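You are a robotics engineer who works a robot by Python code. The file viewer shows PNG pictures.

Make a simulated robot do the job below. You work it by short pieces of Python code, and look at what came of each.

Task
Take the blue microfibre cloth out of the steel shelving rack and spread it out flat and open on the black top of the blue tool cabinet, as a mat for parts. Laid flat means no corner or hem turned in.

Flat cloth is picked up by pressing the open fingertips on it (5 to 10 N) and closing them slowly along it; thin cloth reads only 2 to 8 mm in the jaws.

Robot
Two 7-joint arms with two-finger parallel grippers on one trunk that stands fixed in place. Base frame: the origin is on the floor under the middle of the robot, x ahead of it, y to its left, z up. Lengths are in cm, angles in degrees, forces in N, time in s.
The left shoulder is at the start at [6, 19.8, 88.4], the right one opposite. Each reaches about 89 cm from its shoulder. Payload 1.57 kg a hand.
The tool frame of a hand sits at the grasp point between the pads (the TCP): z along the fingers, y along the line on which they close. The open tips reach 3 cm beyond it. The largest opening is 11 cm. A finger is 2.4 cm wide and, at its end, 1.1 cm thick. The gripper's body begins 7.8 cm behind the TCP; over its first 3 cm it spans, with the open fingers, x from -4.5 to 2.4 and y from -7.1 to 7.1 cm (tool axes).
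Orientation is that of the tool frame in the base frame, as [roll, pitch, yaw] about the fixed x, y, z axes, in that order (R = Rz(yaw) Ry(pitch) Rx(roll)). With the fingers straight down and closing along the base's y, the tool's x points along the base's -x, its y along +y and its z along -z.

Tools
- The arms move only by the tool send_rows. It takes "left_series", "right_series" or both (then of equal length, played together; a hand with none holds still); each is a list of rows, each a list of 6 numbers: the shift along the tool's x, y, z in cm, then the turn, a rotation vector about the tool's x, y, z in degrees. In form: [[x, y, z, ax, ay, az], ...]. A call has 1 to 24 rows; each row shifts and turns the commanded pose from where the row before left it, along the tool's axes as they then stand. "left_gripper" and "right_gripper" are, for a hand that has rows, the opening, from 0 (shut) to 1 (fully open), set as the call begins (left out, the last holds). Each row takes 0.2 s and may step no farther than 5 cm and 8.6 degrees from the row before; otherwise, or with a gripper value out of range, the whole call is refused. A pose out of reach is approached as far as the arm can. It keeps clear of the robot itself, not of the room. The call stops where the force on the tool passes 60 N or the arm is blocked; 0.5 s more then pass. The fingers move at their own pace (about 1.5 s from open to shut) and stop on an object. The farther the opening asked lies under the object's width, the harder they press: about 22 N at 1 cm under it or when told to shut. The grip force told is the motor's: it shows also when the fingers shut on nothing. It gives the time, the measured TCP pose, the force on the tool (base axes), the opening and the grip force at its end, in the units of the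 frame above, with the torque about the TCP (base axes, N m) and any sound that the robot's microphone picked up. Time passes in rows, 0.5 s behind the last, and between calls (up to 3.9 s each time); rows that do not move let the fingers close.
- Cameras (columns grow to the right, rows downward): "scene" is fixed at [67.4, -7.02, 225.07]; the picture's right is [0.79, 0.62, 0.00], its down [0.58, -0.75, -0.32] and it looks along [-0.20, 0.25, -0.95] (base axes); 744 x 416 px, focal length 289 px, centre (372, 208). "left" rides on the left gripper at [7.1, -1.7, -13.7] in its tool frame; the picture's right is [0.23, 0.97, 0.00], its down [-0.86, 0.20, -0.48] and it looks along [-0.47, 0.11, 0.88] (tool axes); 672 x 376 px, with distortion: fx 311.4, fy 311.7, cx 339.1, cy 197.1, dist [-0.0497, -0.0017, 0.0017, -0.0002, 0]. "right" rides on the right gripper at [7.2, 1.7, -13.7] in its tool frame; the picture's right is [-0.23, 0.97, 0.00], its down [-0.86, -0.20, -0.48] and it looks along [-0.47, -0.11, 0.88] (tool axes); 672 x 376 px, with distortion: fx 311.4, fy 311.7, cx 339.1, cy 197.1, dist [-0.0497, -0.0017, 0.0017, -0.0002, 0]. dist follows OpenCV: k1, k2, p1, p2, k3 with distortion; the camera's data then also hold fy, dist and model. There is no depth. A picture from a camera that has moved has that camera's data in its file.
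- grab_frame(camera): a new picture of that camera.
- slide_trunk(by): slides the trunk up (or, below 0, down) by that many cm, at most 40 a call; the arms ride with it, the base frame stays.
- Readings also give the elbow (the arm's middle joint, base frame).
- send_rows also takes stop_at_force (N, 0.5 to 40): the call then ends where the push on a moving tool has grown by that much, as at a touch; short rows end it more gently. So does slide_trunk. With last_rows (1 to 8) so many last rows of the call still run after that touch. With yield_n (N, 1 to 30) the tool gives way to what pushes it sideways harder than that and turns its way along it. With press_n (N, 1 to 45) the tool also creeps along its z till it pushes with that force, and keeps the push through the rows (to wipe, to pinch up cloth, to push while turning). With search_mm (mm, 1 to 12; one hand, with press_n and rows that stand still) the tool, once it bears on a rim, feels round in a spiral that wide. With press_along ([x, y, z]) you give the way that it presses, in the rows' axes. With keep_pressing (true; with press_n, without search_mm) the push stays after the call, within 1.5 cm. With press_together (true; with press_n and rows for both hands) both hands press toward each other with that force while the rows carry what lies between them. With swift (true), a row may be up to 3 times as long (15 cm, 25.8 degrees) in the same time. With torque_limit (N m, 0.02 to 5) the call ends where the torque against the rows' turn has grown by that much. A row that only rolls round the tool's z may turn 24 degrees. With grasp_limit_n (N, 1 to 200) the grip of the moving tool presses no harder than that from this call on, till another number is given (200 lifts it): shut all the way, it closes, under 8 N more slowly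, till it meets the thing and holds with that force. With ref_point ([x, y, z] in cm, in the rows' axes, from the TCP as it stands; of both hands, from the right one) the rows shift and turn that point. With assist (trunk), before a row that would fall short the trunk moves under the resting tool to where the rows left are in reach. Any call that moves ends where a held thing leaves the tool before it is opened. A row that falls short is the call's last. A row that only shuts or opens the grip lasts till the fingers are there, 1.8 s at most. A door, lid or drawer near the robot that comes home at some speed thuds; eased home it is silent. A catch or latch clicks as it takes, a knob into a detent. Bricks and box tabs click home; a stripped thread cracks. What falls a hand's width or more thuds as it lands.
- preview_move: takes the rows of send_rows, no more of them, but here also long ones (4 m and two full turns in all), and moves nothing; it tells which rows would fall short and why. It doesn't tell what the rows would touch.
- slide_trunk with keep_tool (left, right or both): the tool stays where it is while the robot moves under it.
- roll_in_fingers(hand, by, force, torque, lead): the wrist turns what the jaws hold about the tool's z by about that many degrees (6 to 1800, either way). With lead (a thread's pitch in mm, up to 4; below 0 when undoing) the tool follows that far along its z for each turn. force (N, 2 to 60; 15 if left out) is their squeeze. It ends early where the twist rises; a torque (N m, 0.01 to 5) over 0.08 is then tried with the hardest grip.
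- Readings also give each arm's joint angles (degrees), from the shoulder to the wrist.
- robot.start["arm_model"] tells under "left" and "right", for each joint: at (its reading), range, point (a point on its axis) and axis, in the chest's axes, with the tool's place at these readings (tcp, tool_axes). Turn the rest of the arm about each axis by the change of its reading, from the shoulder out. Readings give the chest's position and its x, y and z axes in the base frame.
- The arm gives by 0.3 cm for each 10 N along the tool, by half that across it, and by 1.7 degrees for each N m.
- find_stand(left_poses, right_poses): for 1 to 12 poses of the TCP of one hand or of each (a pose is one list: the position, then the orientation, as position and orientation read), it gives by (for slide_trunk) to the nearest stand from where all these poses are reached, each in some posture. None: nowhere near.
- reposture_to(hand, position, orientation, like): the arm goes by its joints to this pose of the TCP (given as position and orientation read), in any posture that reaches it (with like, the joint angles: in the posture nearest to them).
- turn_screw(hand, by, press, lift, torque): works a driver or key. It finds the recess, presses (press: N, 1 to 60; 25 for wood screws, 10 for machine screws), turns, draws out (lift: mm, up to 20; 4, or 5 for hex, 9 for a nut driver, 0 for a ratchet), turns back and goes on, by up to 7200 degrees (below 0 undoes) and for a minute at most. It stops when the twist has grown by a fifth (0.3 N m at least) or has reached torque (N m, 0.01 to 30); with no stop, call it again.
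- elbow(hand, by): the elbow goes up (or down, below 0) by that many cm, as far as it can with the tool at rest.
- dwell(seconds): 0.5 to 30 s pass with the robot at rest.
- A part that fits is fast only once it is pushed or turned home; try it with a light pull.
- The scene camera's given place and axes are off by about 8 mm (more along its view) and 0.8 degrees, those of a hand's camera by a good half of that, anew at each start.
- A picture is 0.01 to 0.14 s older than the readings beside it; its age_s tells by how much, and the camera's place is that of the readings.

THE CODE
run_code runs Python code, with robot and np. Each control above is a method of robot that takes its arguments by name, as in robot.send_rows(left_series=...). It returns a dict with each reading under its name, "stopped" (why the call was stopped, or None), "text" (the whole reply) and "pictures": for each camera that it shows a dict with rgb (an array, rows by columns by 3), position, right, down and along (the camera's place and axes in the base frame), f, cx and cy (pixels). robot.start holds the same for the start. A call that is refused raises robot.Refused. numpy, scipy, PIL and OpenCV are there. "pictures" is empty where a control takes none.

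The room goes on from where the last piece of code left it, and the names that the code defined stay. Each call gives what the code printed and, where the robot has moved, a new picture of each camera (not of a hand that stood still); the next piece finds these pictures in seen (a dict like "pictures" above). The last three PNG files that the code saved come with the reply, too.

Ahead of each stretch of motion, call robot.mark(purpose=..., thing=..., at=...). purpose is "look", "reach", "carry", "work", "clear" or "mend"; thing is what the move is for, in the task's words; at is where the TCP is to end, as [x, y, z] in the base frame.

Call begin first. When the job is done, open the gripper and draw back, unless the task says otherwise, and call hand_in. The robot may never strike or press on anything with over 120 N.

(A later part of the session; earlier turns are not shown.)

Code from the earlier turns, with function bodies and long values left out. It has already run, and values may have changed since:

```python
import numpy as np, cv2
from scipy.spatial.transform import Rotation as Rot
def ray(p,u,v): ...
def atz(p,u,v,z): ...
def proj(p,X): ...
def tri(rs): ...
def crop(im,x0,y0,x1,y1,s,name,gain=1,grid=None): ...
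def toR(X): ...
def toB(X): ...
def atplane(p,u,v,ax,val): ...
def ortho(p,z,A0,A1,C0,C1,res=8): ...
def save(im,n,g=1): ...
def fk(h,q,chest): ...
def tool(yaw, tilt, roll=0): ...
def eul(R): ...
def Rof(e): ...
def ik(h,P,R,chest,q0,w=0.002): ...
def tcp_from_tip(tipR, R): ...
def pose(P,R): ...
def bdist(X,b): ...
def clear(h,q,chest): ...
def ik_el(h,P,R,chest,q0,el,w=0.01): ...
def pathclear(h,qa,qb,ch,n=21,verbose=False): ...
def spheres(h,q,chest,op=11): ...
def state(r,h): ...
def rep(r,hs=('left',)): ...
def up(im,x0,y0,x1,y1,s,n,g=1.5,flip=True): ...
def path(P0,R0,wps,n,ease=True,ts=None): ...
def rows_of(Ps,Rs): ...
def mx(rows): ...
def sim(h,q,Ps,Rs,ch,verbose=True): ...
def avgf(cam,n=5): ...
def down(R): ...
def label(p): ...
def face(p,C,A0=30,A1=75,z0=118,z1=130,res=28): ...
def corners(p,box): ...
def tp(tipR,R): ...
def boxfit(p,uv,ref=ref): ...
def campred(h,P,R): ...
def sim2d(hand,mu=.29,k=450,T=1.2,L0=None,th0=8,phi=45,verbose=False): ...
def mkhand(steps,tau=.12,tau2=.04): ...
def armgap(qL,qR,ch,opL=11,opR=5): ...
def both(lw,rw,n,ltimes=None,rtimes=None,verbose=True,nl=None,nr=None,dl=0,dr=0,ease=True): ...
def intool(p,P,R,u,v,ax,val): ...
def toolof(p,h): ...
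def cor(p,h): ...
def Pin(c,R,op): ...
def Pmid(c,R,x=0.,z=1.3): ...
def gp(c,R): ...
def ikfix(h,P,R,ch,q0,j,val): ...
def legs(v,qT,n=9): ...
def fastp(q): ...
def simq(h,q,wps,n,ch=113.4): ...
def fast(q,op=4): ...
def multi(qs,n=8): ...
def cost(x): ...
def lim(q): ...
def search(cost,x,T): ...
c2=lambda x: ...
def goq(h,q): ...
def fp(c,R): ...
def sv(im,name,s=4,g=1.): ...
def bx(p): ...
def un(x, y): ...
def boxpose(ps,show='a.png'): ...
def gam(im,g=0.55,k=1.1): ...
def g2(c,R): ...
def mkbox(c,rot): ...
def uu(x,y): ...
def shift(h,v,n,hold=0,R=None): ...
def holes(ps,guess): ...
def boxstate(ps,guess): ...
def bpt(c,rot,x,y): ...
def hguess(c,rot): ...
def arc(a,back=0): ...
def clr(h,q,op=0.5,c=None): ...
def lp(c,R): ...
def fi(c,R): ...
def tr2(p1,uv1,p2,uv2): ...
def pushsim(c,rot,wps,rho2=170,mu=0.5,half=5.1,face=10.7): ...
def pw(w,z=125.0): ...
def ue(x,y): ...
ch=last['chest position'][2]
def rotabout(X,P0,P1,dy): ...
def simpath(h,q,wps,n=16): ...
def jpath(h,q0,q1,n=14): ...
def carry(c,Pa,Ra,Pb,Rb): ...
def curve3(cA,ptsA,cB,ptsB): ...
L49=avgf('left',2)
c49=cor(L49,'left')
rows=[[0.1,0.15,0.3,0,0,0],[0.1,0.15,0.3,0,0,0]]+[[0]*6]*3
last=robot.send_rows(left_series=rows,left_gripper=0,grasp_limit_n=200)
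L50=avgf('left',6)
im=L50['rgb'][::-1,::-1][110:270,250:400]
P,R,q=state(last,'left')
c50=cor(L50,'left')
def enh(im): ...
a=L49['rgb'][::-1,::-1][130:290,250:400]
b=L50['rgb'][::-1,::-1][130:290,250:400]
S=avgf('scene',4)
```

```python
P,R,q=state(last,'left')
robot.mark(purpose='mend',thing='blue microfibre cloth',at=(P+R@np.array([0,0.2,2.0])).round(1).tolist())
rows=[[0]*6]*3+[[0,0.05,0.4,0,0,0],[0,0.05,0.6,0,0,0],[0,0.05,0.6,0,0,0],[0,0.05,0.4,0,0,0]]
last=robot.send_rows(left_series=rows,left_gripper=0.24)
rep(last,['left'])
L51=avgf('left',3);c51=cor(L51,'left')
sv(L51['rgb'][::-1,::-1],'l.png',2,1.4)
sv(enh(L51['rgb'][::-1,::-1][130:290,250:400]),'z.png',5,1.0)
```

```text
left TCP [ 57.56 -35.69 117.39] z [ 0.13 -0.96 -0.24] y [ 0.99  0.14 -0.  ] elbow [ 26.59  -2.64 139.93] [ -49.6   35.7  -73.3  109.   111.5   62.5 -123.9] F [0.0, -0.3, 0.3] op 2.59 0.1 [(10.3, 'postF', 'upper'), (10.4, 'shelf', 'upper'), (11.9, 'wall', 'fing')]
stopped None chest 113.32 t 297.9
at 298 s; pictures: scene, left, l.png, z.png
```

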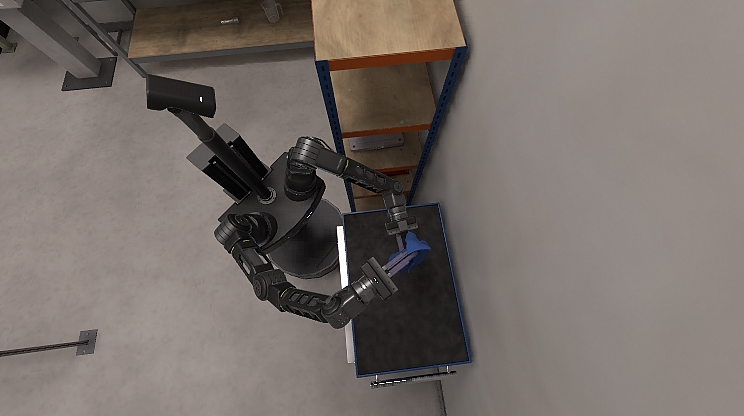

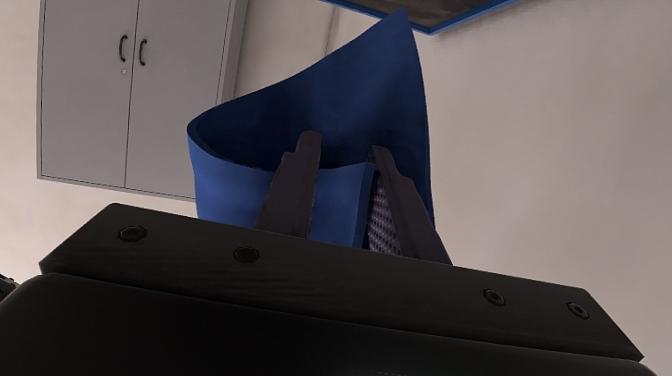

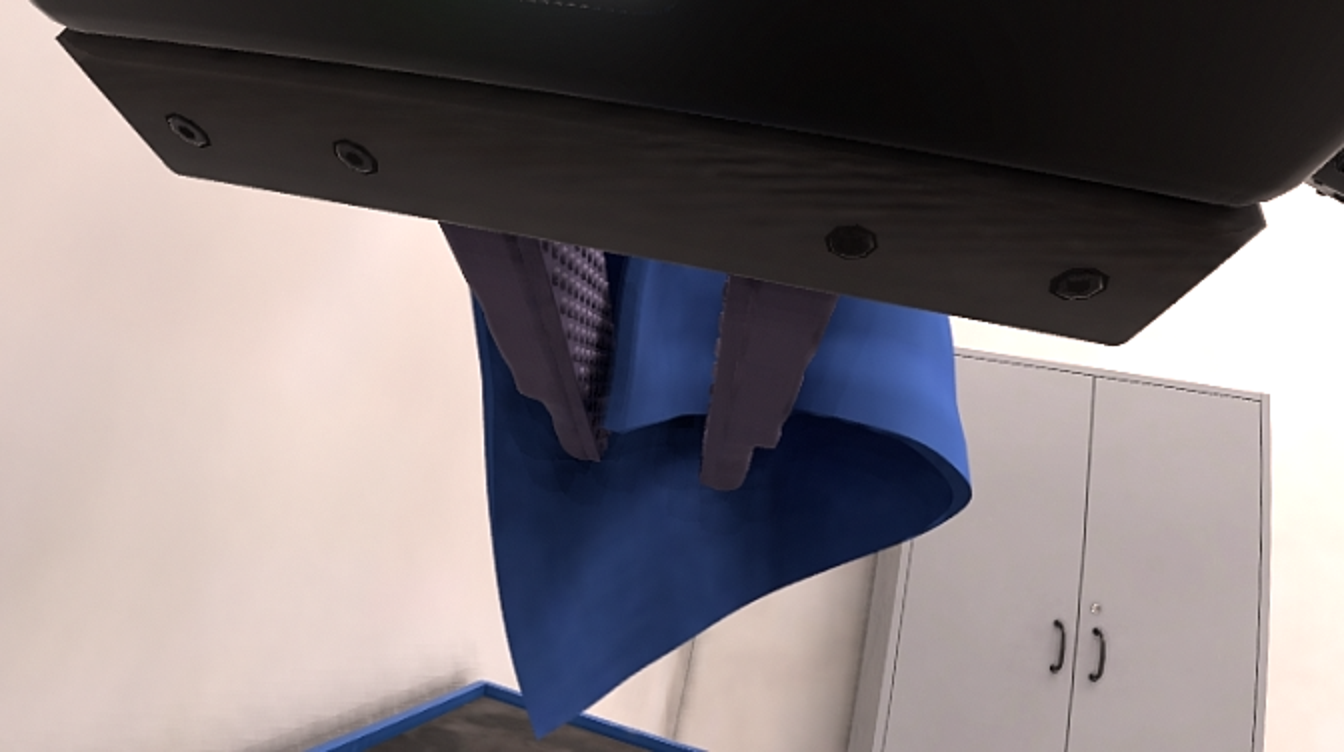

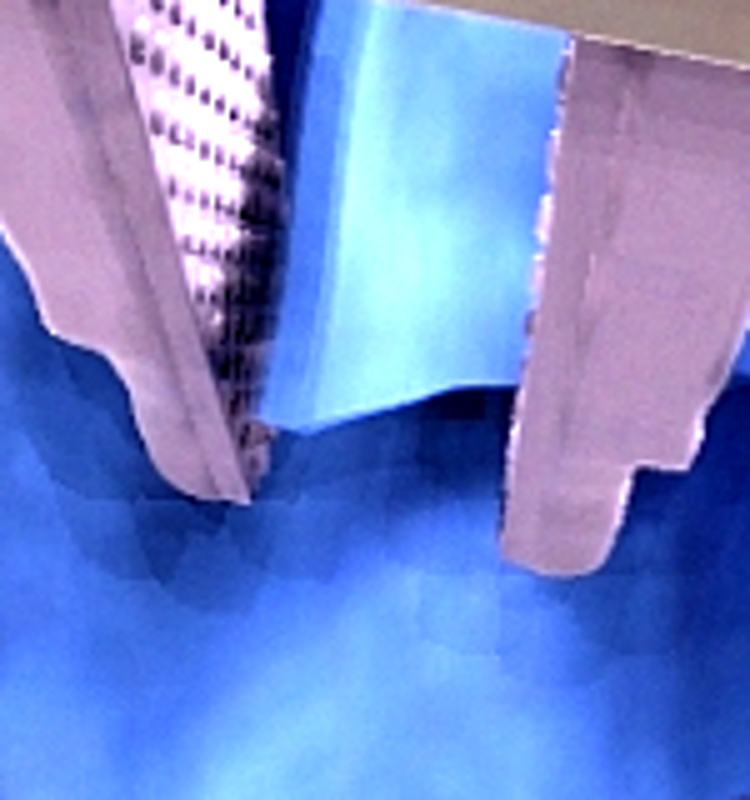

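```python
P,R,q=state(last,'left')
for xy in [(614,430),(625,340),(690,415)]:
    o,d=ray(c51,*uu(*xy));print(xy,[(R.T@(o+d*t-P)).round(1).tolist() for t in (14,15,16,17,18,19)],[round(toR(o+d*t)[2],1) for t in (14,15,16,17,18,19)])
print('N',tr2(c49,uu(572,760),c51,uu(538,738)),'lobe',tr2(c49,uu(927,525),c51,uu(972,492)))
for cc in (c49,c50,c51):
    print([((671-proj(cc,toB(np.array(X)))[0][0])*2).round()for X in [(49.4,-40.1,116.3),(57.3,-37.2,107.8)]],[((375-proj(cc,toB(np.array(X)))[0][1])*2).round()for X in [(49.4,-40.1,116.3),(57.3,-37.2,107.8)]])
L52=avgf('left',3)
sv(enh(L52['rgb'][::-1,::-1][130:290,250:400]),'z.png',5,1.0)
```

```text
(614, 430) [[1.6, 0.6, -0.9], [1.3, 0.7, 0.0], [0.9, 0.9, 1.0], [0.6, 1.0, 1.9], [0.3, 1.2, 2.8], [-0.1, 1.4, 3.7]] [np.float64(116.0), np.float64(116.1), np.float64(116.2), np.float64(116.3), np.float64(116.5), np.float64(116.6)]
(625, 340) [[-0.2, 0.7, -1.7], [-0.7, 0.9, -0.9], [-1.1, 1.1, -0.0], [-1.6, 1.3, 0.9], [-2.1, 1.4, 1.7], [-2.5, 1.6, 2.6]] [np.float64(118.0), np.float64(118.2), np.float64(118.5), np.float64(118.7), np.float64(119.0), np.float64(119.2)]
(690, 415) [[0.9, -1.0, -1.0], [0.5, -1.0, -0.1], [0.1, -0.9, 0.9], [-0.2, -0.9, 1.8], [-0.6, -0.8, 2.7], [-1.0, -0.8, 3.6]] [np.float64(116.7), np.float64(116.9), np.float64(117.0), np.float64(117.2), np.float64(117.4), np.float64(117.5)]
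N (array([ 52.4, -16.6, 116.2]), 0.06) lobe (array([ 48.9, -40.1, 116.9]), 0.21)
[np.float64(907.0), np.float64(577.0)] [np.float64(538.0), np.float64(785.0)]
[np.float64(925.0), np.float64(590.0)] [np.float64(531.0), np.float64(784.0)]
[np.float64(955.0), np.float64(588.0)] [np.float64(513.0), np.float64(790.0)]
at 298 s; pictures: z.png
```

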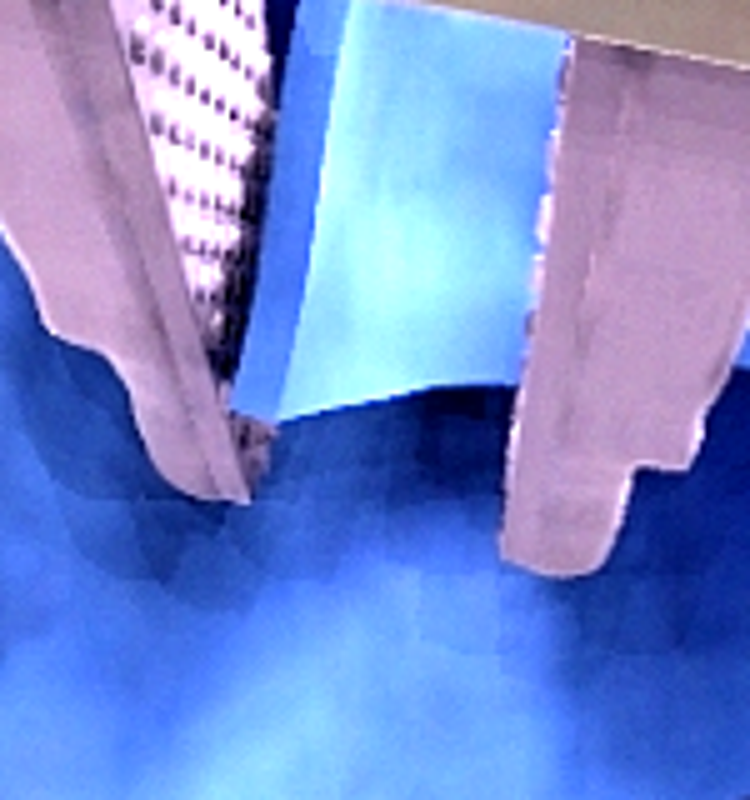

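```python
rows=[[0,0.1,0.3,0,0,0],[0,0.1,0.3,0,0,0]]+[[0]*6]*2
last=robot.send_rows(left_series=rows,left_gripper=0)
rep(last,['left'])
L53=avgf('left',3);c53=cor(L53,'left')
sv(L53['rgb'][::-1,::-1],'l.png',2,1.4)
sv(enh(L53['rgb'][::-1,::-1][130:290,250:400]),'z.png',5,1.0)
```

```text
left TCP [ 57.85 -36.41 117.32] z [ 0.13 -0.96 -0.24] y [ 0.99  0.14 -0.  ] elbow [ 26.77  -3.32 140.16] [ -48.6   36.6  -72.4  107.9  112.1   62.4 -123.5] F [-0.3, -0.2, -0.4] op 0.3 22.0 [(10.3, 'postF', 'upper'), (10.4, 'shelf', 'upper'), (11.5, 'wall', 'fing')]
stopped None chest 113.32 t 299.3
at 300 s; pictures: scene, left, l.png, z.png
```

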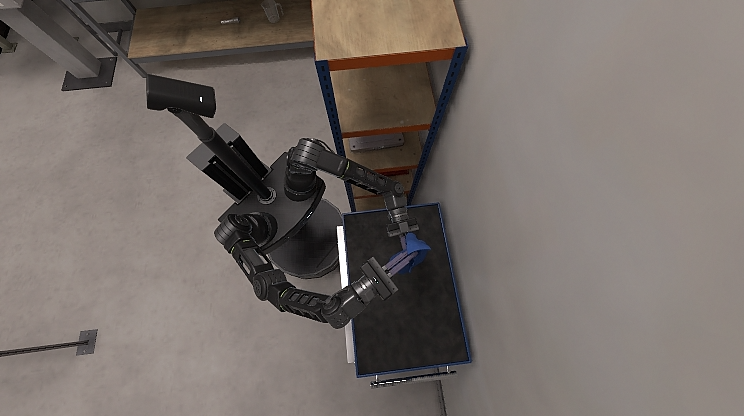

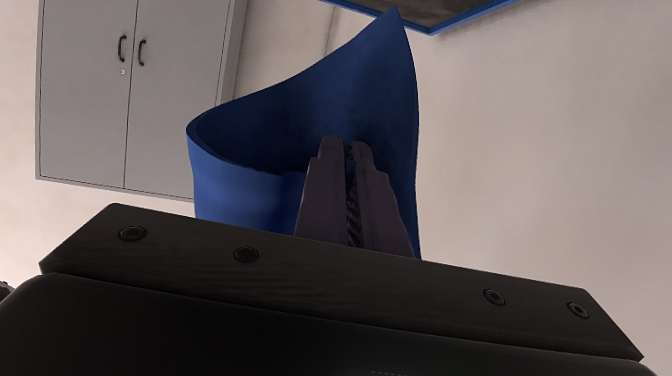

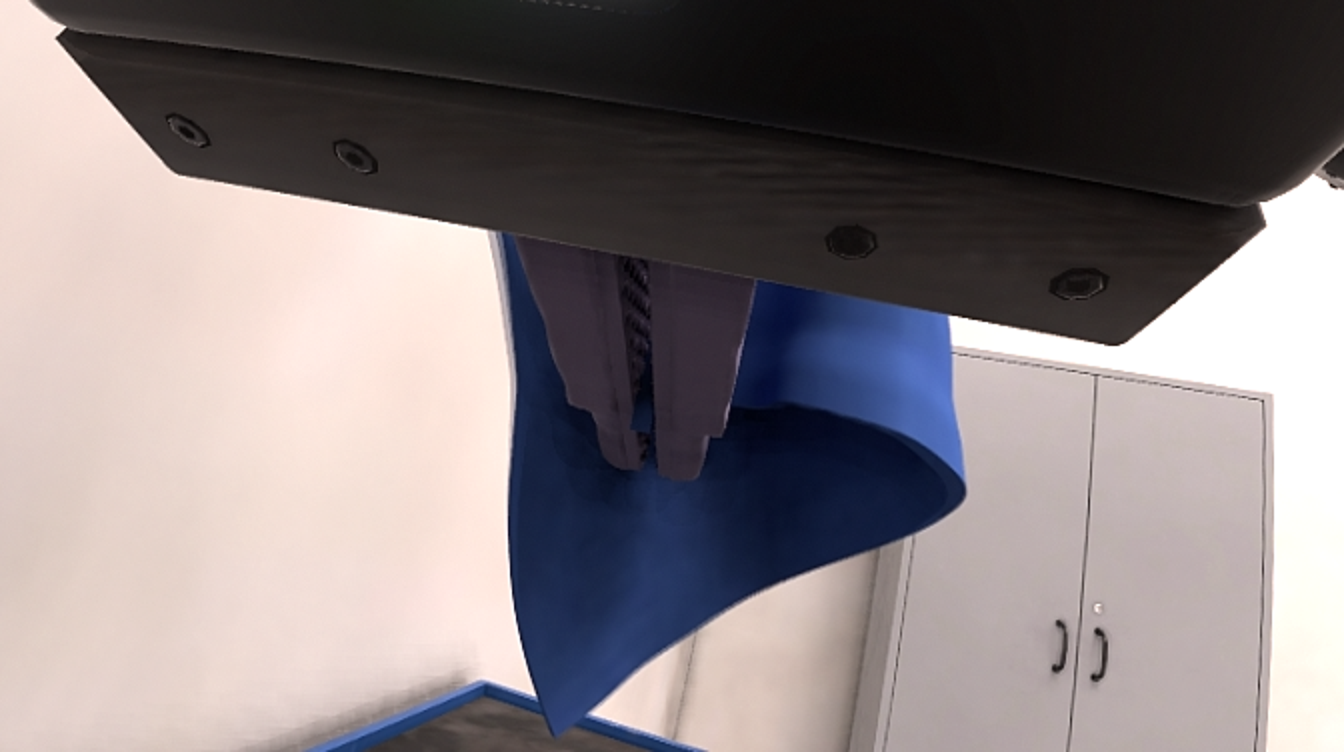

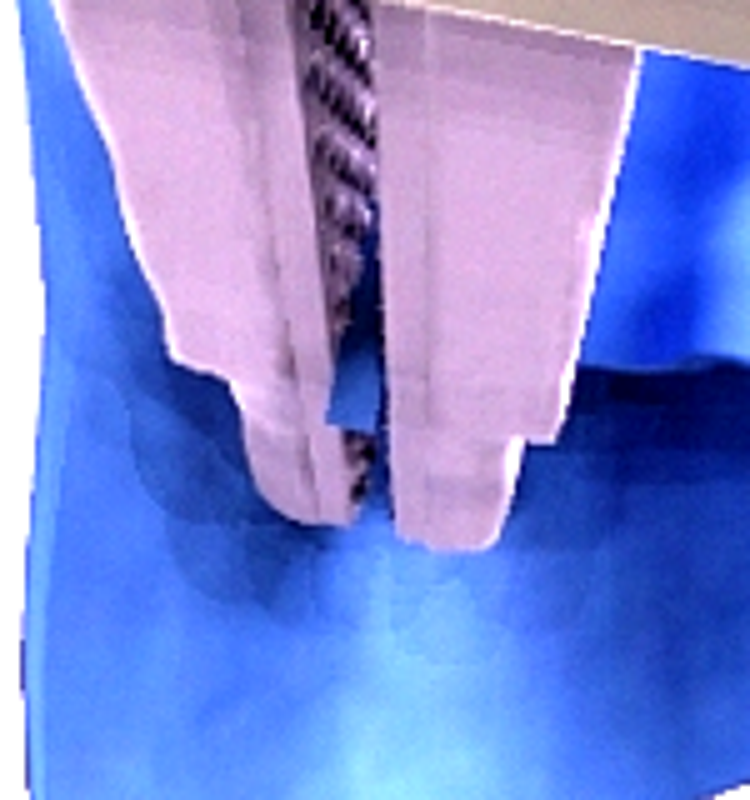

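```python
qL=state(last,'left')[2];qR=state(last,'right')[2]
RL1=tool(-42,45,108);RR1=tool(-5,80,180)
gL=np.array([69.0,-25,133.5]);gR=np.array([41.8,-25,127.5])
l,r,Q=both([(g2(gL,RL1),RL1)],[(g2(gR,RR1),RR1)],18)
qa,qb=Q['left'][-1][0],Q['right'][-1][0]
print([round(float(np.linalg.norm(fk('left',a[0],ch)[0]+2.3*fk('left',a[0],ch)[1][:,2]-fk('right',b[0],ch)[0]-2.3*fk('right',b[0],ch)[1][:,2])),1) for a,b in zip(Q['left'],Q['right'])])
for CL,t in [(-52,45),(-55,48),(-57,52),(-60,55)]:
    R=tool(-52,t,115);q3,e,c=simpath('left',qa,[(g2(np.array([69.5,CL,99.3]),R),R)],12);print('L',CL,t,q3.round(0),e,clear('left',q3,ch))
    R=tool(-15,50,180);q4,e,c=simpath('right',qb,[(g2(np.array([41,CL+6,99.3]),R),R)],12);print('  R',q4.round(0),e,clear('right',q4,ch),armgap(q3,q4,ch,5,5))
```

```text
steps (np.float64(1.5), np.float64(6.2)) (np.float64(1.7), np.float64(2.4))
1 L [ 58. -36. 118.] [ -50.   37.  -76.  105.  106.   61. -122.] 0.0 (10.4, 'postF', 'upper') | R [ 53. -40. 142.] [ 13.  73. 112.  55. 124. -54. -36.] 0.0 (18.2, 'wall', 'fing') | (16.7, 'body', 'fing')
3 L [ 60. -34. 120.] [ -53.   37.  -82.  100.   96.   61. -121.] 0.0 (9.8, 'wall', 'fing') | R [ 51. -38. 140.] [ 22.  72. 109.  72. 119. -45. -24.] 0.0 (20.1, 'wall', 'fing') | (12.9, 'body', 'fing')
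5 L [ 61. -33. 123.] [ -55.   38.  -88.   94.   87.   63. -120.] 0.0 (8.8, 'wall', 'fing') | R [ 49. -36. 138.] [ 30.  67. 104.  86. 113. -36.  -9.] 0.0 (22.4, 'wall', 'fing') | (9.4, 'body', 'fing')
7 L [ 62. -31. 125.] [ -56.   40.  -93.   88.   79.   65. -121.] 0.0 (7.9, 'wall', 'fing') | R [ 47. -34. 136.] [ 37.  59. 100.  98. 106. -27.   8.] 0.0 (24.6, 'wall', 'fing') | (7.2, 'body', 'fing')
9 L [ 63. -29. 127.] [ -56.   42.  -97.   82.   73.   67. -124.] 0.0 (7.1, 'wall', 'fing') | R [ 46. -32. 135.] [ 42.  48.  97. 109.  91. -20.  33.] 0.0 (26.9, 'wall', 'fing') | (7.0, 'body', 'fing')
11 L [ 65. -28. 130.] [ -55.   43. -100.   76.   67.   69. -127.] 0.0 (6.4, 'wall', 'fing') | R [ 44. -30. 133.] [ 44.  49. 101. 118.  70. -28.  56.] 0.0 (29.1, 'wall', 'fing') | (8.8, 'body', 'fing')
13 L [ 66. -26. 132.] [ -54.   44. -103.   71.   62.   70. -133.] 0.0 (5.8, 'wall', 'fing') | R [ 42. -28. 131.] [ 44.  49. 104. 125.  60. -38.  68.] 0.0 (29.4, 'cab', 'body') | (10.2, 'elbow', 'body')
15 L [ 67. -25. 134.] [ -54.   45. -105.   67.   58.   70. -138.] 0.0 (5.3, 'wall', 'fing') | R [ 40. -26. 129.] [ 43.  48. 105. 131.  56. -47.  77.] 0.0 (28.0, 'cab', 'body') | (8.3, 'elbow', 'body')
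17 L [ 68. -24. 135.] [ -54.   45. -106.   66.   57.   69. -142.] 0.0 (5.0, 'wall', 'fing') | R [ 40. -25. 128.] [ 41.  47. 105. 134.  55. -52.  81.] 0.0 (27.2, 'cab', 'body') | (7.3, 'elbow', 'body')
every row is in reach
[25.7, 24.6, 23.3, 21.8, 20.4, 19.3, 18.5, 18.0, 17.9, 18.2, 18.8, 19.8, 21.1, 22.6, 24.4, 25.8, 27.0, 27.9]
L -52 45 [ -31.   80.  -75.   49.   76.   39. -148.] 0.01 [(-3.7, 'cab', 'fing'), (5.5, 'wall', 'cam'), (10.8, 'postF', 'upper')]
  R [ 48.  56.  72. 120.  63. -40.  57.] 0.0 [(0.2, 'cab', 'fing'), (4.8, 'hand', 'fing'), (33.2, 'wall', 'fing')] (10.8, 'elbow', 'body')
L -55 48 [ -28.   84.  -76.   41.   76.   37. -143.] 0.01 [(-3.9, 'cab', 'fing'), (6.0, 'wall', 'cam'), (10.8, 'postF', 'upper')]
  R [ 49.  56.  71. 116.  68. -37.  50.] 0.0 [(0.2, 'cab', 'fing'), (4.8, 'hand', 'fing'), (33.2, 'wall', 'fing')] (11.4, 'elbow', 'body')
L -57 52 [ -27.   86.  -76.   38.   78.   33. -143.] 0.01 [(-4.2, 'cab', 'fing'), (6.2, 'wall', 'fing'), (10.8, 'postF', 'upper')]
  R [ 50.  56.  71. 113.  71. -36.  45.] 0.01 [(0.2, 'cab', 'fing'), (4.8, 'hand', 'fing'), (33.2, 'wall', 'fing')] (11.8, 'elbow', 'body')
L -60 55 [ -20.   91.  -83.   20.   73.   32. -127.] 0.09 [(-4.4, 'cab', 'fing'), (6.2, 'wall', 'fing'), (10.4, 'postF', 'upper')]
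  R [ 51.  57.  71. 108.  76. -34.  37.] 0.01 [(0.2, 'cab', 'fing'), (4.8, 'hand', 'fing'), (33.2, 'wall', 'fing')] (14.1, 'elbow', 'body')
at 301 s; pictures: scene
```

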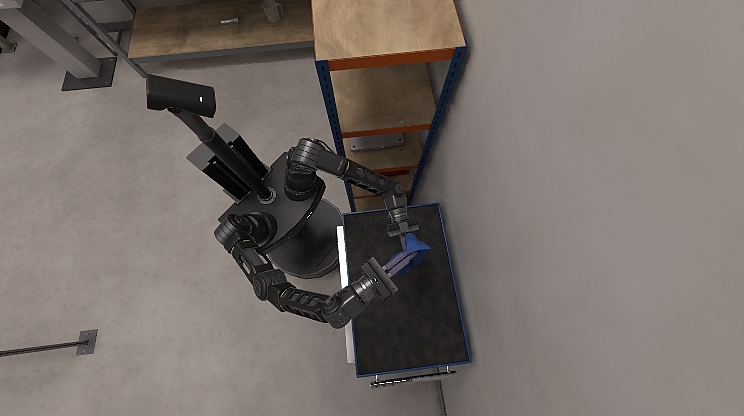

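```python
gL=np.array([69.0,-24,133.5]);gR=np.array([41.8,-24,127.5])
l,r,Q=both([(g2(gL,RL1),RL1)],[(g2(gR,RR1),RR1)],20,nr=18,verbose=False)
print(min(armgap(a[0],b[0],ch,1,1) for a,b in zip(Q['left'],Q['right'])),robot.preview_move(left_series=l,right_series=r)['text'])
robot.mark(purpose='work',thing='blue microfibre cloth',at=g2(gL,RL1).round(1).tolist())
last=robot.send_rows(left_series=l,right_series=r)
rep(last,['left','right'])
S=avgf('scene',3);L54=avgf('left',2);R54=avgf('right',2)
sv(S['rgb'][160:300,310:480],'s.png',6,1.3)
```

```text
(7.0, 'elbow', 'body') every row is in reach
left TCP [ 67.61 -22.9  135.3 ] z [ 0.53 -0.47 -0.71] y [ 0.3  -0.68  0.67] elbow [ 23.89  -3.86 140.99] [ -57.2   41.4 -104.2   68.1   50.5   66.1 -141.1] F [-0.1, 0.6, 0.1] op 0.3 22.2 [(5.2, 'wall', 'fing'), (10.8, 'postF', 'upper'), (10.9, 'shelf', 'upper')]
right TCP [ 39.58 -23.8  127.94] z [ 0.98 -0.09 -0.17] y [-0.09 -1.   -0.  ] elbow [-10.36 -43.03 132.02] [ 41.9  41.  104.  134.4  53.9 -48.4  87.5] F [0.7, 0.3, -0.5] op 0.31 22.1 [(27.3, 'cab', 'body'), (29.0, 'hand', 'body'), (30.1, 'postF', 'body')]
stopped None chest 113.37 t 304.9
at 306 s; pictures: scene, right, left, s.png
```

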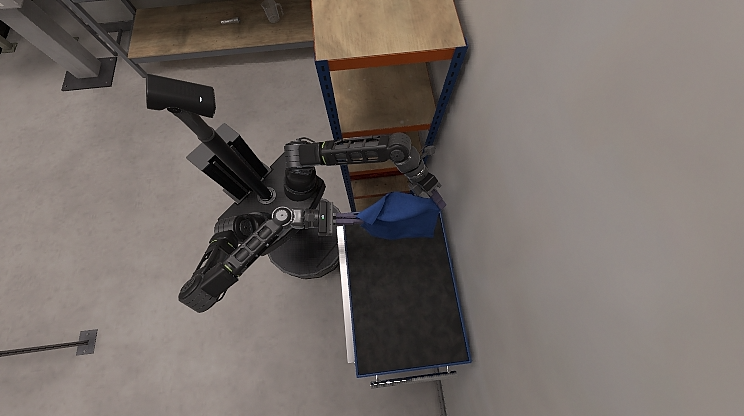

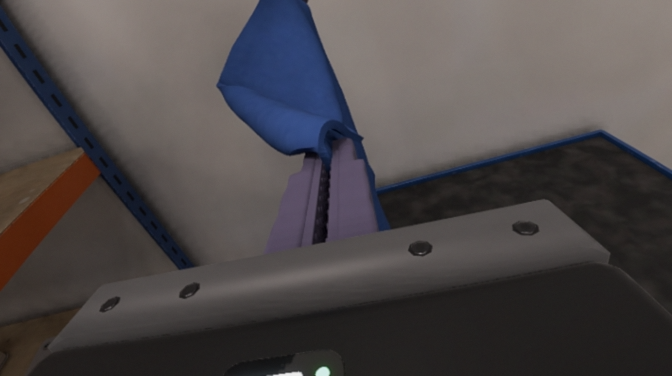

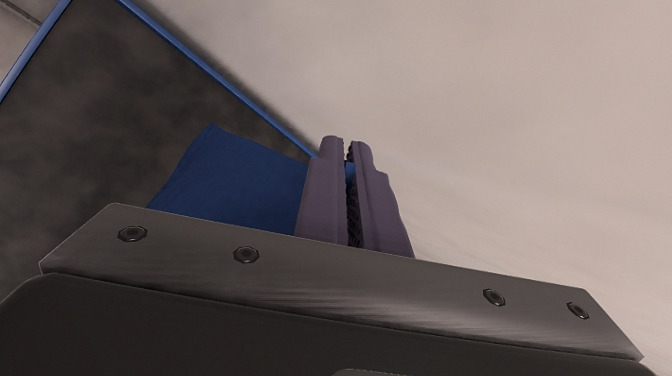

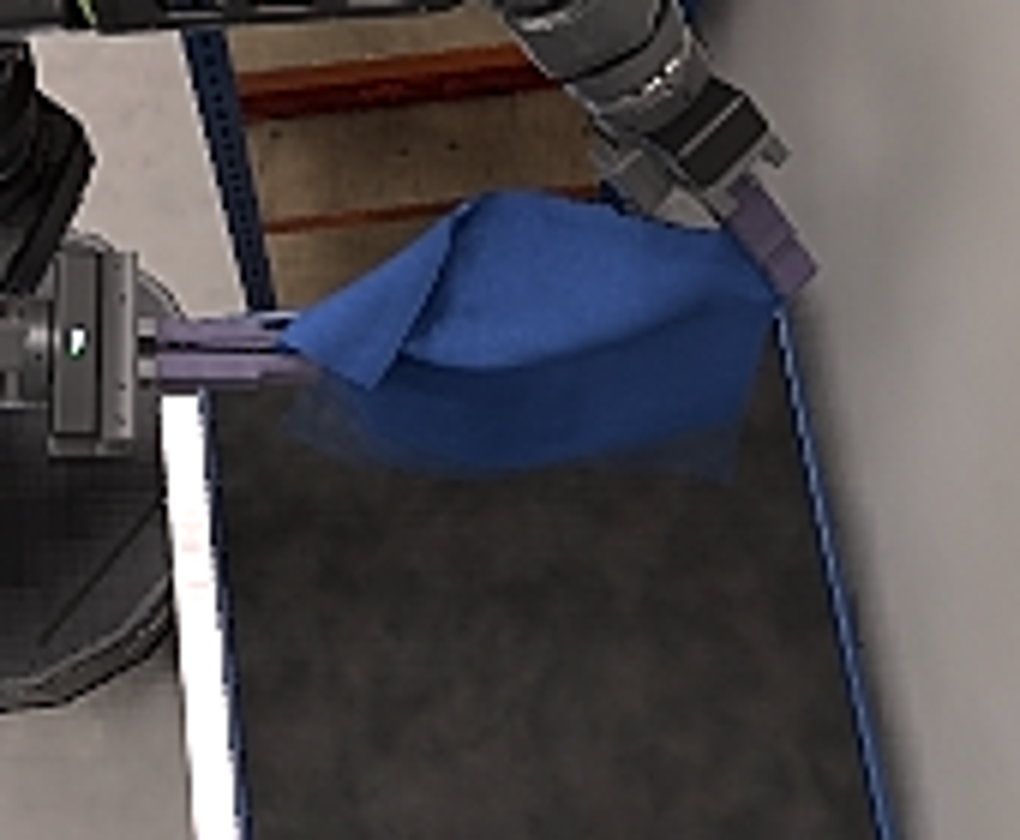

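```python
S=avgf('scene',4);L54=avgf('left',2);R54=avgf('right',3)
sv(gam(S['rgb'][175:255,335:455]),'s.png',10,1.0)
sv(gam(R54['rgb'][0:260,170:450]),'r.png',4,1.0)
sv(gam(L54['rgb'][80:280,100:440]),'l.png',3,1.0)
```

```text
at 310 s; pictures: s.png, r.png, l.png
```

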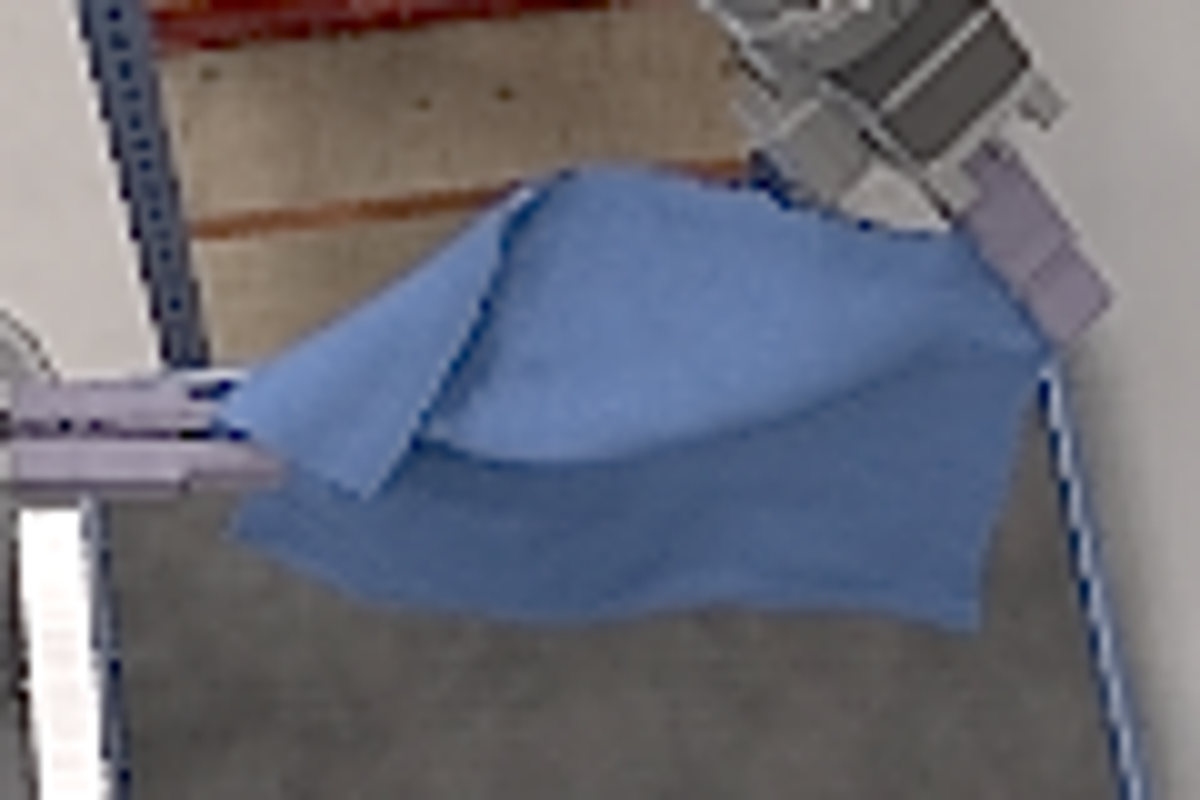

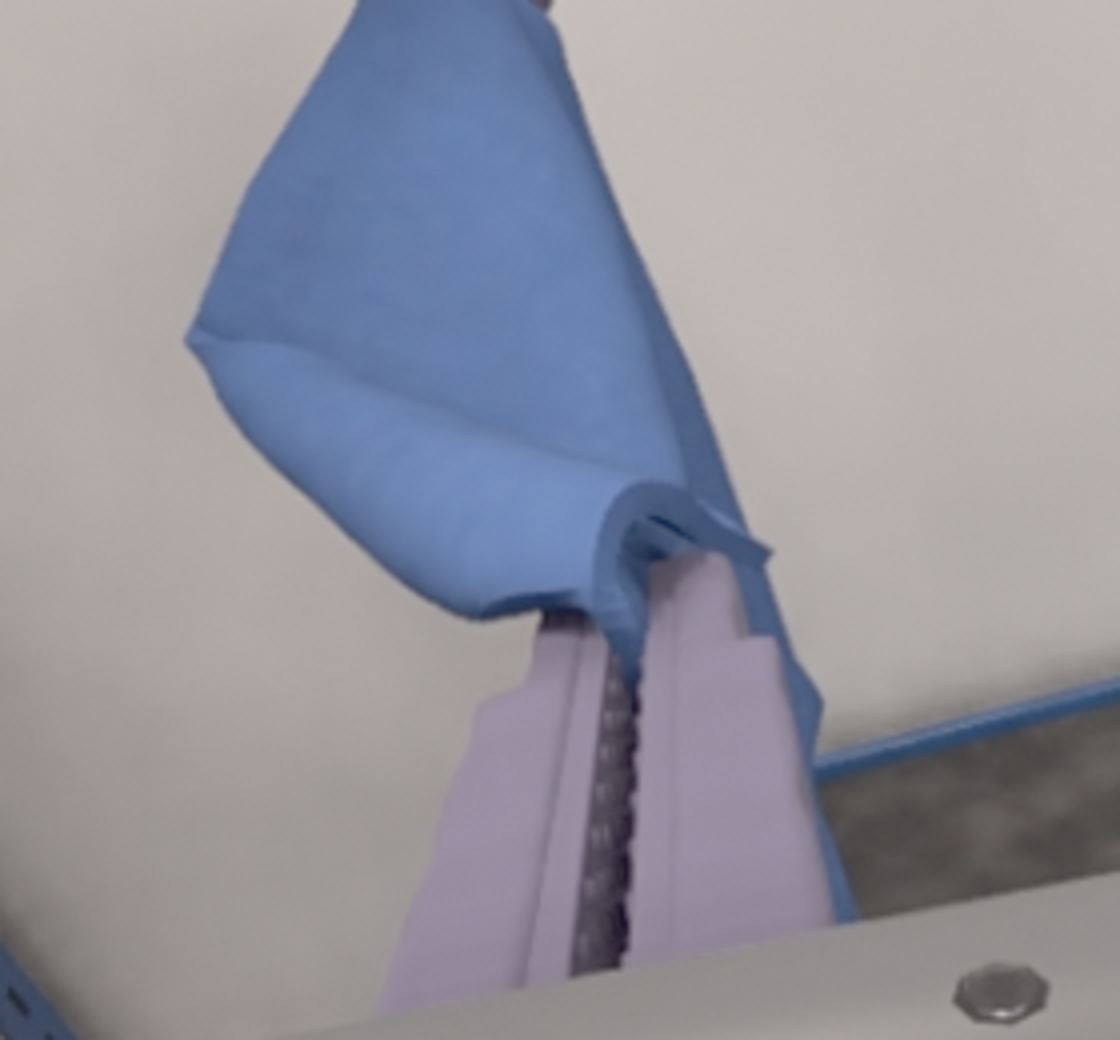

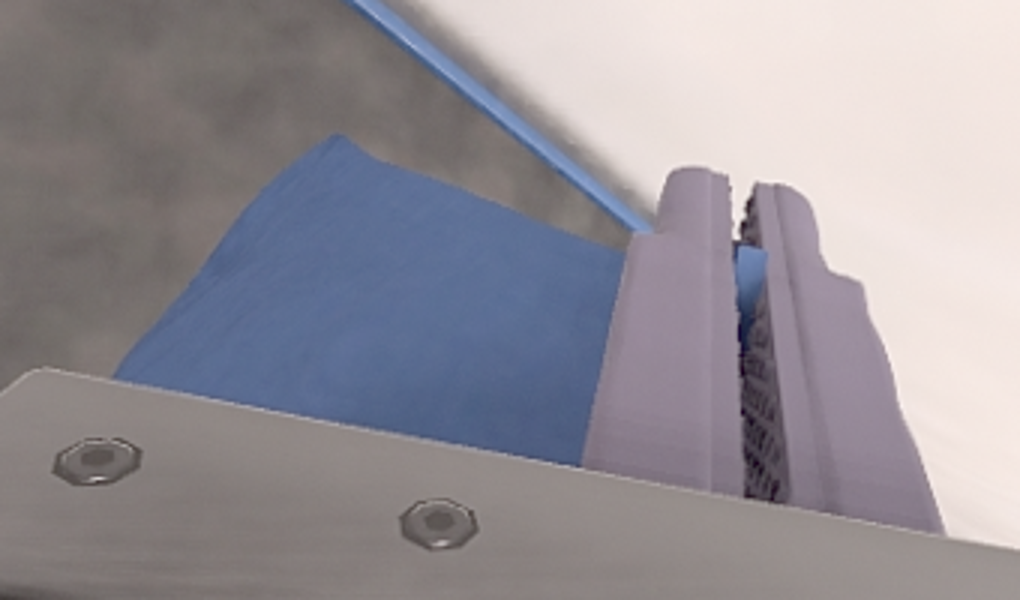

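```python
qL=state(last,'left')[2];qR=state(last,'right')[2]
RL2=tool(-54,68,98);RR2=tool(5,82,112)
gL=np.array([68.3,-52,131.0]);gR=np.array([39.7,-52,125.0])
l,r,Q=both([(g2(gL,RL2),RL2)],[(g2(gR,RR2),RR2)],16)
qa,qb=Q['left'][-1][0],Q['right'][-1][0]
gd=lambda Q:[round(float(np.linalg.norm(fk('left',a[0],ch)[0]+2.3*fk('left',a[0],ch)[1][:,2]-fk('right',b[0],ch)[0]-2.3*fk('right',b[0],ch)[1][:,2])),1) for a,b in zip(Q['left'],Q['right'])]
print(gd(Q))
for hd,t in [(-60,47),(-66,47)]:
    R=tool(hd,t,92);q3,e,c=simpath('left',qa,[(g2(np.array([68.5,-19.5,99.5]),R),R)],12);print('L',hd,t,q3.round(0),e,c,clr('left',q3,3),toR(fk('left',q3,ch)[2][3]).round(0))
    R=tool(5,50,92);q4,e,c=simpath('right',qb,[(g2(np.array([39.7,-25.5,99.5]),R),R)],12);print('  R',q4.round(0),e,clr('right',q4,3),armgap(q3,q4,ch,5,5),toR(fk('right',q4,ch)[2][3]).round(0))
```

```text
steps (np.float64(2.0), np.float64(1.8)) (np.float64(2.1), np.float64(5.1))
1 L [ 68. -25. 135.] [ -57.   42. -102.   68.   52.   64. -140.] 0.0 (5.3, 'wall', 'fing') | R [ 39. -26. 128.] [ 47.  41. 105. 134.  53. -44.  81.] 0.0 (26.6, 'cab', 'body') | (10.2, 'elbow', 'body')
3 L [ 67. -29. 135.] [ -56.   44.  -99.   68.   55.   60. -139.] 0.0 (5.5, 'wall', 'fing') | R [ 39. -30. 127.] [ 56.  41. 105. 134.  50. -34.  70.] 0.0 (25.6, 'cab', 'body') | (13.0, 'elbow', 'cam')
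5 L [ 67. -33. 134.] [ -55.   46.  -96.   67.   59.   56. -139.] 0.0 (5.7, 'wall', 'fing') | R [ 39. -34. 127.] [ 63.  40. 104. 131.  48. -23.  60.] 0.0 (24.6, 'cab', 'body') | (14.4, 'elbow', 'cam')
7 L [ 67. -37. 134.] [ -53.   48.  -92.   65.   62.   51. -138.] 0.0 (6.0, 'wall', 'fing') | R [ 39. -38. 127.] [ 68.  38. 101. 127.  43. -12.  52.] 0.0 (23.7, 'cab', 'fing') | (15.8, 'elbow', 'cam')
9 L [ 67. -41. 133.] [ -51.   51.  -88.   63.   66.   47. -137.] 0.0 (6.2, 'wall', 'fing') | R [ 38. -42. 126.] [ 70.  37.  96. 122.  37.  -2.  45.] 0.0 (22.5, 'cab', 'fing') | (17.2, 'elbow', 'cam')
11 L [ 67. -45. 133.] [ -48.   54.  -85.   59.   70.   43. -137.] 0.0 (6.5, 'wall', 'fing') | R [ 38. -46. 126.] [ 70.  37.  91. 115.  31.   7.  39.] 0.0 (21.4, 'cab', 'fing') | (18.6, 'body', 'fing')
13 L [ 67. -48. 132.] [ -44.   57.  -82.   54.   73.   39. -135.] 0.0 (6.7, 'wall', 'fing') | R [ 38. -50. 126.] [ 67.  38.  86. 108.  24.  15.  34.] 0.0 (20.6, 'cab', 'fing') | (18.5, 'body', 'fing')
15 L [ 67. -50. 132.] [ -42.   59.  -81.   50.   74.   38. -134.] 0.0 (6.8, 'wall', 'fing') | R [ 37. -52. 125.] [ 66.  39.  83. 104.  21.  19.  30.] 0.0 (20.1, 'cab', 'fing') | (18.4, 'body', 'fing')
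every row is in reach
[27.7, 27.8, 27.9, 28.0, 28.1, 28.2, 28.3, 28.4, 28.5, 28.7, 28.8, 28.9, 29.0, 29.1, 29.2, 29.2]
L -60 47 [  49.   19.   28.  111.   33.   12. -171.] 0.09 (-6.0, 'postF', 'elbow') [(-6.0, 'postF', 'elbow'), (-1.1, 'cab', 'fing')] [ 38.  15. 137.]
  R [ 11.  26.  41. 137.  36. -17.  20.] 0.02 [(-1.2, 'cab', 'fing'), (3.0, 'hand', 'fing')] (20.8, 'body', 'fing') [ -5. -37. 138.]
L -66 47 [  55.   21.   33.  107.   26.   18. -171.] 0.08 (-5.6, 'postF', 'upper') [(-5.6, 'postF', 'upper'), (-1.1, 'cab', 'fing')] [ 39.  16. 136.]
  R [ 11.  26.  41. 137.  36. -17.  20.] 0.02 [(-1.2, 'cab', 'fing'), (3.0, 'hand', 'fing')] (21.9, 'body', 'fing') [ -5. -37. 138.]
at 310 s; pictures: scene
```

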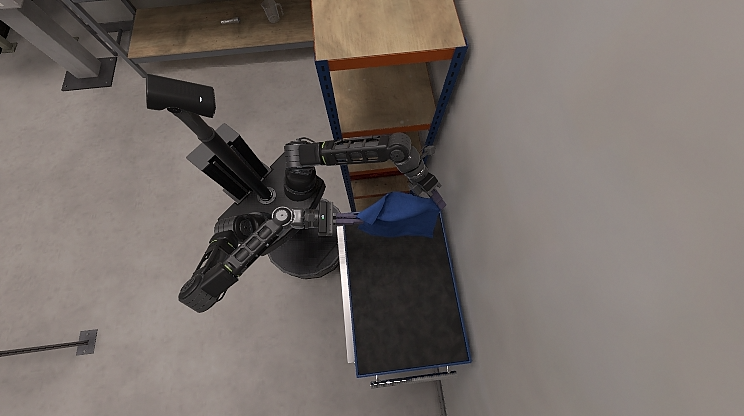

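```python
def simtrace(h,q,wps,n=12,op=1):
    T,Rt,_,_=fk(h,q,ch);Ps,Rs=path(T,Rt,wps,n);out=[]
    for P,R in zip(Ps[1:],Rs[1:]):
        q,e=ik(h,P,R,ch,q,w=0.01);out.append((q,e,clr(h,q,op),toR(fk(h,q,ch)[2][3])))
    return out
for hd,t,ro in [(-60,47,92),(-60,47,70),(-50,47,80),(-70,47,70),(-80,47,70),(-75,45,55)]:
    R=tool(hd,t,ro);P=g2(np.array([68.5,-20,99.5]),R)
    tr=simtrace('left',qa,[(P,R)])
    print(hd,t,ro,'minchange',tr[-1][0].round(0),round(tr[-1][1],1),tr[-1][2],tr[-1][3].round(0))
    for el in [(30,5,141),(30,-2,140),(33,-8,132)]:
        q,e=ik_el('left',P,R,ch,qa,np.array(el,float));print('      ',q.round(0),round(e,1),clr('left',q,1),toR(fk('left',q,ch)[2][3]).round(0))
R=tool(-60,47,92);P=g2(np.array([68.5,-20,99.5]),R)
for x in simtrace('left',qa,[(P,R)]):print(x[0].round(0),round(x[1],1),x[2],x[3].round(0))
```

```text
-60 47 92 minchange [  46.   19.   26.  111.   34.   12. -171.] 0.0 [(-5.9, 'postF', 'elbow'), (-0.4, 'cab', 'fing')] [ 38.  15. 137.]
       [  47.   19.   26.  111.   34.   12. -171.] 0.0 [(-5.9, 'postF', 'elbow'), (-0.4, 'cab', 'fing')] [ 38.  15. 137.]
       [  47.   19.   26.  111.   34.   12. -171.] 0.0 [(-5.9, 'postF', 'elbow'), (-0.4, 'cab', 'fing')] [ 38.  15. 137.]
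       [  47.   19.   26.  111.   34.   12. -171.] 0.0 [(-5.9, 'postF', 'elbow'), (-0.4, 'cab', 'fing')] [ 38.  15. 137.]
-60 47 70 minchange [  17.   17.   -8.  110.   62.   18. -171.] 0.0 [(-2.2, 'postF', 'elbow'), (-0.3, 'cab', 'fing')] [ 36.  11. 138.]
       [  18.   17.   -7.  111.   61.   18. -171.] 0.0 [(-2.3, 'postF', 'elbow'), (-0.3, 'cab', 'fing')] [ 36.  11. 138.]
       [  18.   17.   -7.  111.   61.   18. -171.] 0.0 [(-2.3, 'postF', 'elbow'), (-0.3, 'cab', 'fing')] [ 36.  11. 138.]
       [  18.   17.   -7.  111.   61.   18. -171.] 0.0 [(-2.3, 'postF', 'elbow'), (-0.3, 'cab', 'fing')] [ 36.  11. 138.]
-50 47 80 minchange [  31.   16.   12.  115.   57.    3. -171.] 0.1 [(-4.1, 'postF', 'elbow'), (-0.4, 'cab', 'fing')] [ 36.  13. 138.]
       [  33.   16.   14.  115.   57.    2. -171.] 0.0 [(-4.2, 'postF', 'elbow'), (-0.4, 'cab', 'fing')] [ 36.  13. 138.]
       [  33.   16.   14.  115.   57.    2. -171.] 0.0 [(-4.2, 'postF', 'elbow'), (-0.4, 'cab', 'fing')] [ 36.  13. 138.]
       [  33.   16.   14.  115.   57.    2. -171.] 0.0 [(-4.2, 'postF', 'elbow'), (-0.4, 'cab', 'fing')] [ 36.  13. 138.]
-70 47 70 minchange [  22.   20.   -6.  104.   53.   29. -171.] 0.0 [(-2.2, 'postF', 'elbow'), (-0.3, 'cab', 'fing')] [ 38.  11. 137.]
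       [  22.   20.   -6.  104.   53.   29. -171.] 0.0 [(-2.3, 'postF', 'elbow'), (-0.4, 'cab', 'fing')] [ 38.  11. 137.]
       [  22.   20.   -6.  104.   53.   29. -171.] 0.0 [(-2.3, 'postF', 'elbow'), (-0.3, 'cab', 'fing')] [ 38.  11. 137.]
       [  22.   20.   -6.  104.   53.   29. -171.] 0.0 [(-2.3, 'postF', 'elbow'), (-0.3, 'cab', 'fing')] [ 38.  11. 137.]
-80 47 70 minchange [  29.   24.   -0.   97.   44.   39. -171.] 0.0 [(-2.2, 'postF', 'elbow'), (-0.3, 'cab', 'fing')] [ 40.  12. 136.]
       [  29.   24.   -0.   97.   44.   39. -171.] 0.0 [(-2.3, 'postF', 'elbow'), (-0.4, 'cab', 'fing')] [ 40.  12. 136.]
       [  29.   24.   -0.   97.   44.   39. -171.] 0.0 [(-2.2, 'postF', 'elbow'), (-0.3, 'cab', 'fing')] [ 40.  12. 136.]
       [  29.   24.   -0.   97.   44.   39. -171.] 0.0 [(-2.2, 'postF', 'elbow'), (-0.4, 'cab', 'fing')] [ 40.  12. 136.]
-75 45 55 minchange [ -23.   41.  -70.  100.   83.   59. -168.] 0.0 [(-0.2, 'cab', 'fing'), (4.9, 'wall', 'cam')] [ 35.  -3. 136.]
       [ -10.   29.  -47.  100.   67.   46. -164.] 0.0 [(-0.2, 'cab', 'fing'), (4.7, 'postF', 'upper')] [ 37.   4. 138.]
       [ -22.   39.  -66.  100.   80.   56. -168.] 0.0 [(-0.2, 'cab', 'fing'), (4.9, 'wall', 'cam')] [ 35.  -2. 137.]
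       [ -28.   54.  -83.  100.   94.   71. -169.] 0.0 [(-0.2, 'cab', 'fing'), (4.9, 'wall', 'cam')] [ 34.  -9. 133.]
[ -45.   57.  -79.   56.   75.   36. -139.] 0.0 [(7.3, 'wall', 'fing'), (10.8, 'postF', 'upper')] [ 27. -12. 134.]
[ -47.   54.  -78.   65.   77.   35. -147.] 0.0 [(7.3, 'wall', 'fing'), (10.8, 'postF', 'upper')] [ 26. -11. 135.]
[ -49.   50.  -76.   74.   80.   34. -156.] 0.0 [(7.2, 'wall', 'fing'), (10.8, 'postF', 'upper')] [ 25.  -9. 137.]
[ -50.   46.  -75.   82.   82.   33. -164.] 0.0 [(7.2, 'wall', 'fing'), (10.8, 'postF', 'upper')] [ 25.  -8. 138.]
[ -50.   43.  -74.   88.   84.   33. -171.] 0.0 [(7.1, 'wall', 'fing'), (10.7, 'postF', 'upper')] [ 26.  -6. 139.]
[ -39.   28.  -54.   94.   67.   22. -171.] 0.1 [(7.1, 'wall', 'fing'), (8.5, 'postF', 'upper')] [ 30.   0. 141.]
[ -25.   21.  -38.   99.   58.   17. -171.] 0.1 [(4.6, 'postF', 'elbow'), (7.0, 'wall', 'fing')] [ 32.   4. 141.]
[  -8.   18.  -21.  103.   52.   14. -171.] 0.1 [(1.5, 'postF', 'elbow'), (5.8, 'shelf', 'upper')] [ 34.   7. 140.]
[  11.   16.   -4.  106.   46.   13. -171.] 0.1 [(-1.2, 'postF', 'elbow'), (4.5, 'shelf', 'upper')] [ 35.  10. 139.]
[  29.   17.   12.  108.   40.   12. -171.] 0.1 [(-3.5, 'postF', 'elbow'), (3.0, 'shelf', 'upper')] [ 37.  12. 138.]
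[  41.   18.   21.  110.   36.   12. -171.] 0.0 [(-5.2, 'postF', 'elbow'), (0.9, 'cab', 'fing')] [ 37.  14. 137.]
[  46.   19.   26.  111.   34.   12. -171.] 0.0 [(-5.9, 'postF', 'elbow'), (-0.4, 'cab', 'fing')] [ 38.  15. 137.]
at 310 s; pictures: none, as the robot has not moved
```

```python
a=np.radians(19);e1=np.array([-np.cos(a),0,-np.sin(a)]);e2=np.array([-np.sin(a),0,np.cos(a)])
def mism(R):
    E1,E2,N=toR(R@e1),toR(R@e2),toR(R[:,1])
    ax=np.cross(N,[0,0,1]);ang=np.arccos(N[2]);Sw=Rot.from_rotvec(ax/np.linalg.norm(ax)*ang)
    f=Sw.apply(E1);tw=(np.degrees(np.arctan2(f[1],f[0]))-180+180)%360-180
    return round(np.degrees(ang)),round(np.degrees(np.arctan2(N[1],N[0]))),round(tw),E1.round(2),E2.round(2)
res=[]
for hd in (-30,-45,-60,-75,-90,-100):
  for t in (25,35,45,55):
    for ro in (30,45,60,75,90,105,120):
        R=tool(hd,t,ro);m=mism(R)
        if m[0]>85 or abs(m[2])>35 or m[1]>-15:continue
        P=g2(np.array([68.3,-21,99.7]),R)
        q,e=ik_el('left',P,R,ch,np.array([-25,40,-66,100,70,56,-150.]),np.array([34,-2,137.]))
        c=[x for x in clr('left',q,1) if x[1]!='cab']
        if e<.2 and q[6]>-167 and q[5]<78 and toR(fk('left',q,ch)[2][3])[1]<3: res.append((m[1],hd,t,ro,m,q.round(0),c))
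for x in sorted(res,key=lambda x:x[0])[:14]:print(x[1:])
print(mism(state(last,'left')[1]))
```

```text
(-45, 55, 120, (45, -90, 16, array([-0.96, -0.2 , -0.2 ]), array([ 0.28, -0.68, -0.68])), array([-37.,  33., -66., 121., -51., -31., -77.]), [(7.5, 'wall', 'fing')])
(-45, 25, 120, (69, -77, 7, array([-0.98, -0.18,  0.1 ]), array([-0.02, -0.38, -0.93])), array([ -30.,   34.,  -55.,   95.,   27.,   36., -155.]), [(4.4, 'wall', 'cam')])
(-60, 25, 105, (66, -76, 1, array([-0.97, -0.15,  0.19]), array([-0.11, -0.44, -0.89])), array([ -27.,   36.,  -57.,   91.,   38.,   44., -165.]), [(2.8, 'wall', 'cam')])
(-30, 55, 120, (45, -75, 31, array([-0.88, -0.44, -0.2 ]), array([ 0.45, -0.58, -0.68])), array([ -38.,   29.,  -55.,  123.,   -1.,  -20., -115.]), [(7.3, 'wall', 'fing')])
(-90, 25, 75, (66, -74, -9, array([-0.91, -0.08,  0.4 ]), array([-0.31, -0.48, -0.82])), array([ -15.,   41.,  -54.,   78.,   44.,   63., -166.]), [(-0.7, 'wall', 'cam')])
(-45, 55, 105, (38, -70, 21, array([-0.93, -0.36, -0.01]), array([ 0.29, -0.74, -0.61])), array([-37.,  33., -66., 121., -51., -31., -62.]), [(7.2, 'wall', 'fing')])
(-30, 45, 120, (52, -69, 28, array([-0.9 , -0.43, -0.1 ]), array([ 0.34, -0.52, -0.78])), array([-40.,  28., -57., 116., -35.,  -3., -81.]), [(7.2, 'wall', 'fing')])
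(-100, 25, 60, (69, -68, -10, array([-0.86, -0.14,  0.49]), array([-0.37, -0.49, -0.79])), array([ -10.,   44.,  -51.,   71.,   43.,   69., -158.]), [(-1.5, 'wall', 'cam')])
(-30, 35, 120, (60, -65, 25, array([-0.91, -0.42, -0.  ]), array([ 0.21, -0.45, -0.87])), array([ -37.,   30.,  -55.,  107.,   11.,   15., -127.]), [(7.0, 'wall', 'fing')])
(-45, 35, 105, (56, -63, 18, array([-0.92, -0.37,  0.13]), array([ 0.11, -0.56, -0.82])), array([ -36.,   32.,  -63.,  106.,   51.,   25., -165.]), [(7.0, 'wall', 'fing')])
(-30, 25, 120, (69, -62, 22, array([-0.9 , -0.43,  0.1 ]), array([ 0.08, -0.37, -0.93])), array([ -30.,   32.,  -50.,   96.,    8.,   32., -124.]), [(6.7, 'wall', 'cam')])
(-45, 25, 105, (66, -61, 16, array([-0.9 , -0.39,  0.19]), array([ 0.01, -0.45, -0.89])), array([ -30.,   34.,  -55.,   95.,   27.,   36., -140.]), [(5.4, 'wall', 'cam')])
(-60, 25, 90, (65, -60, 11, array([-0.89, -0.35,  0.3 ]), array([-0.08, -0.51, -0.86])), array([ -27.,   36.,  -57.,   91.,   38.,   44., -150.]), [(3.9, 'wall', 'cam')])
(-75, 25, 75, (66, -59, 6, array([-0.86, -0.32,  0.4 ]), array([-0.18, -0.54, -0.82])), array([ -21.,   38.,  -57.,   86.,   43.,   53., -152.]), [(2.2, 'wall', 'cam')])
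(48, -66, 22, array([-0.92, -0.38,  0.02]), array([ 0.24, -0.63, -0.74]))
at 310 s; pictures: none, as the robot has not moved
```

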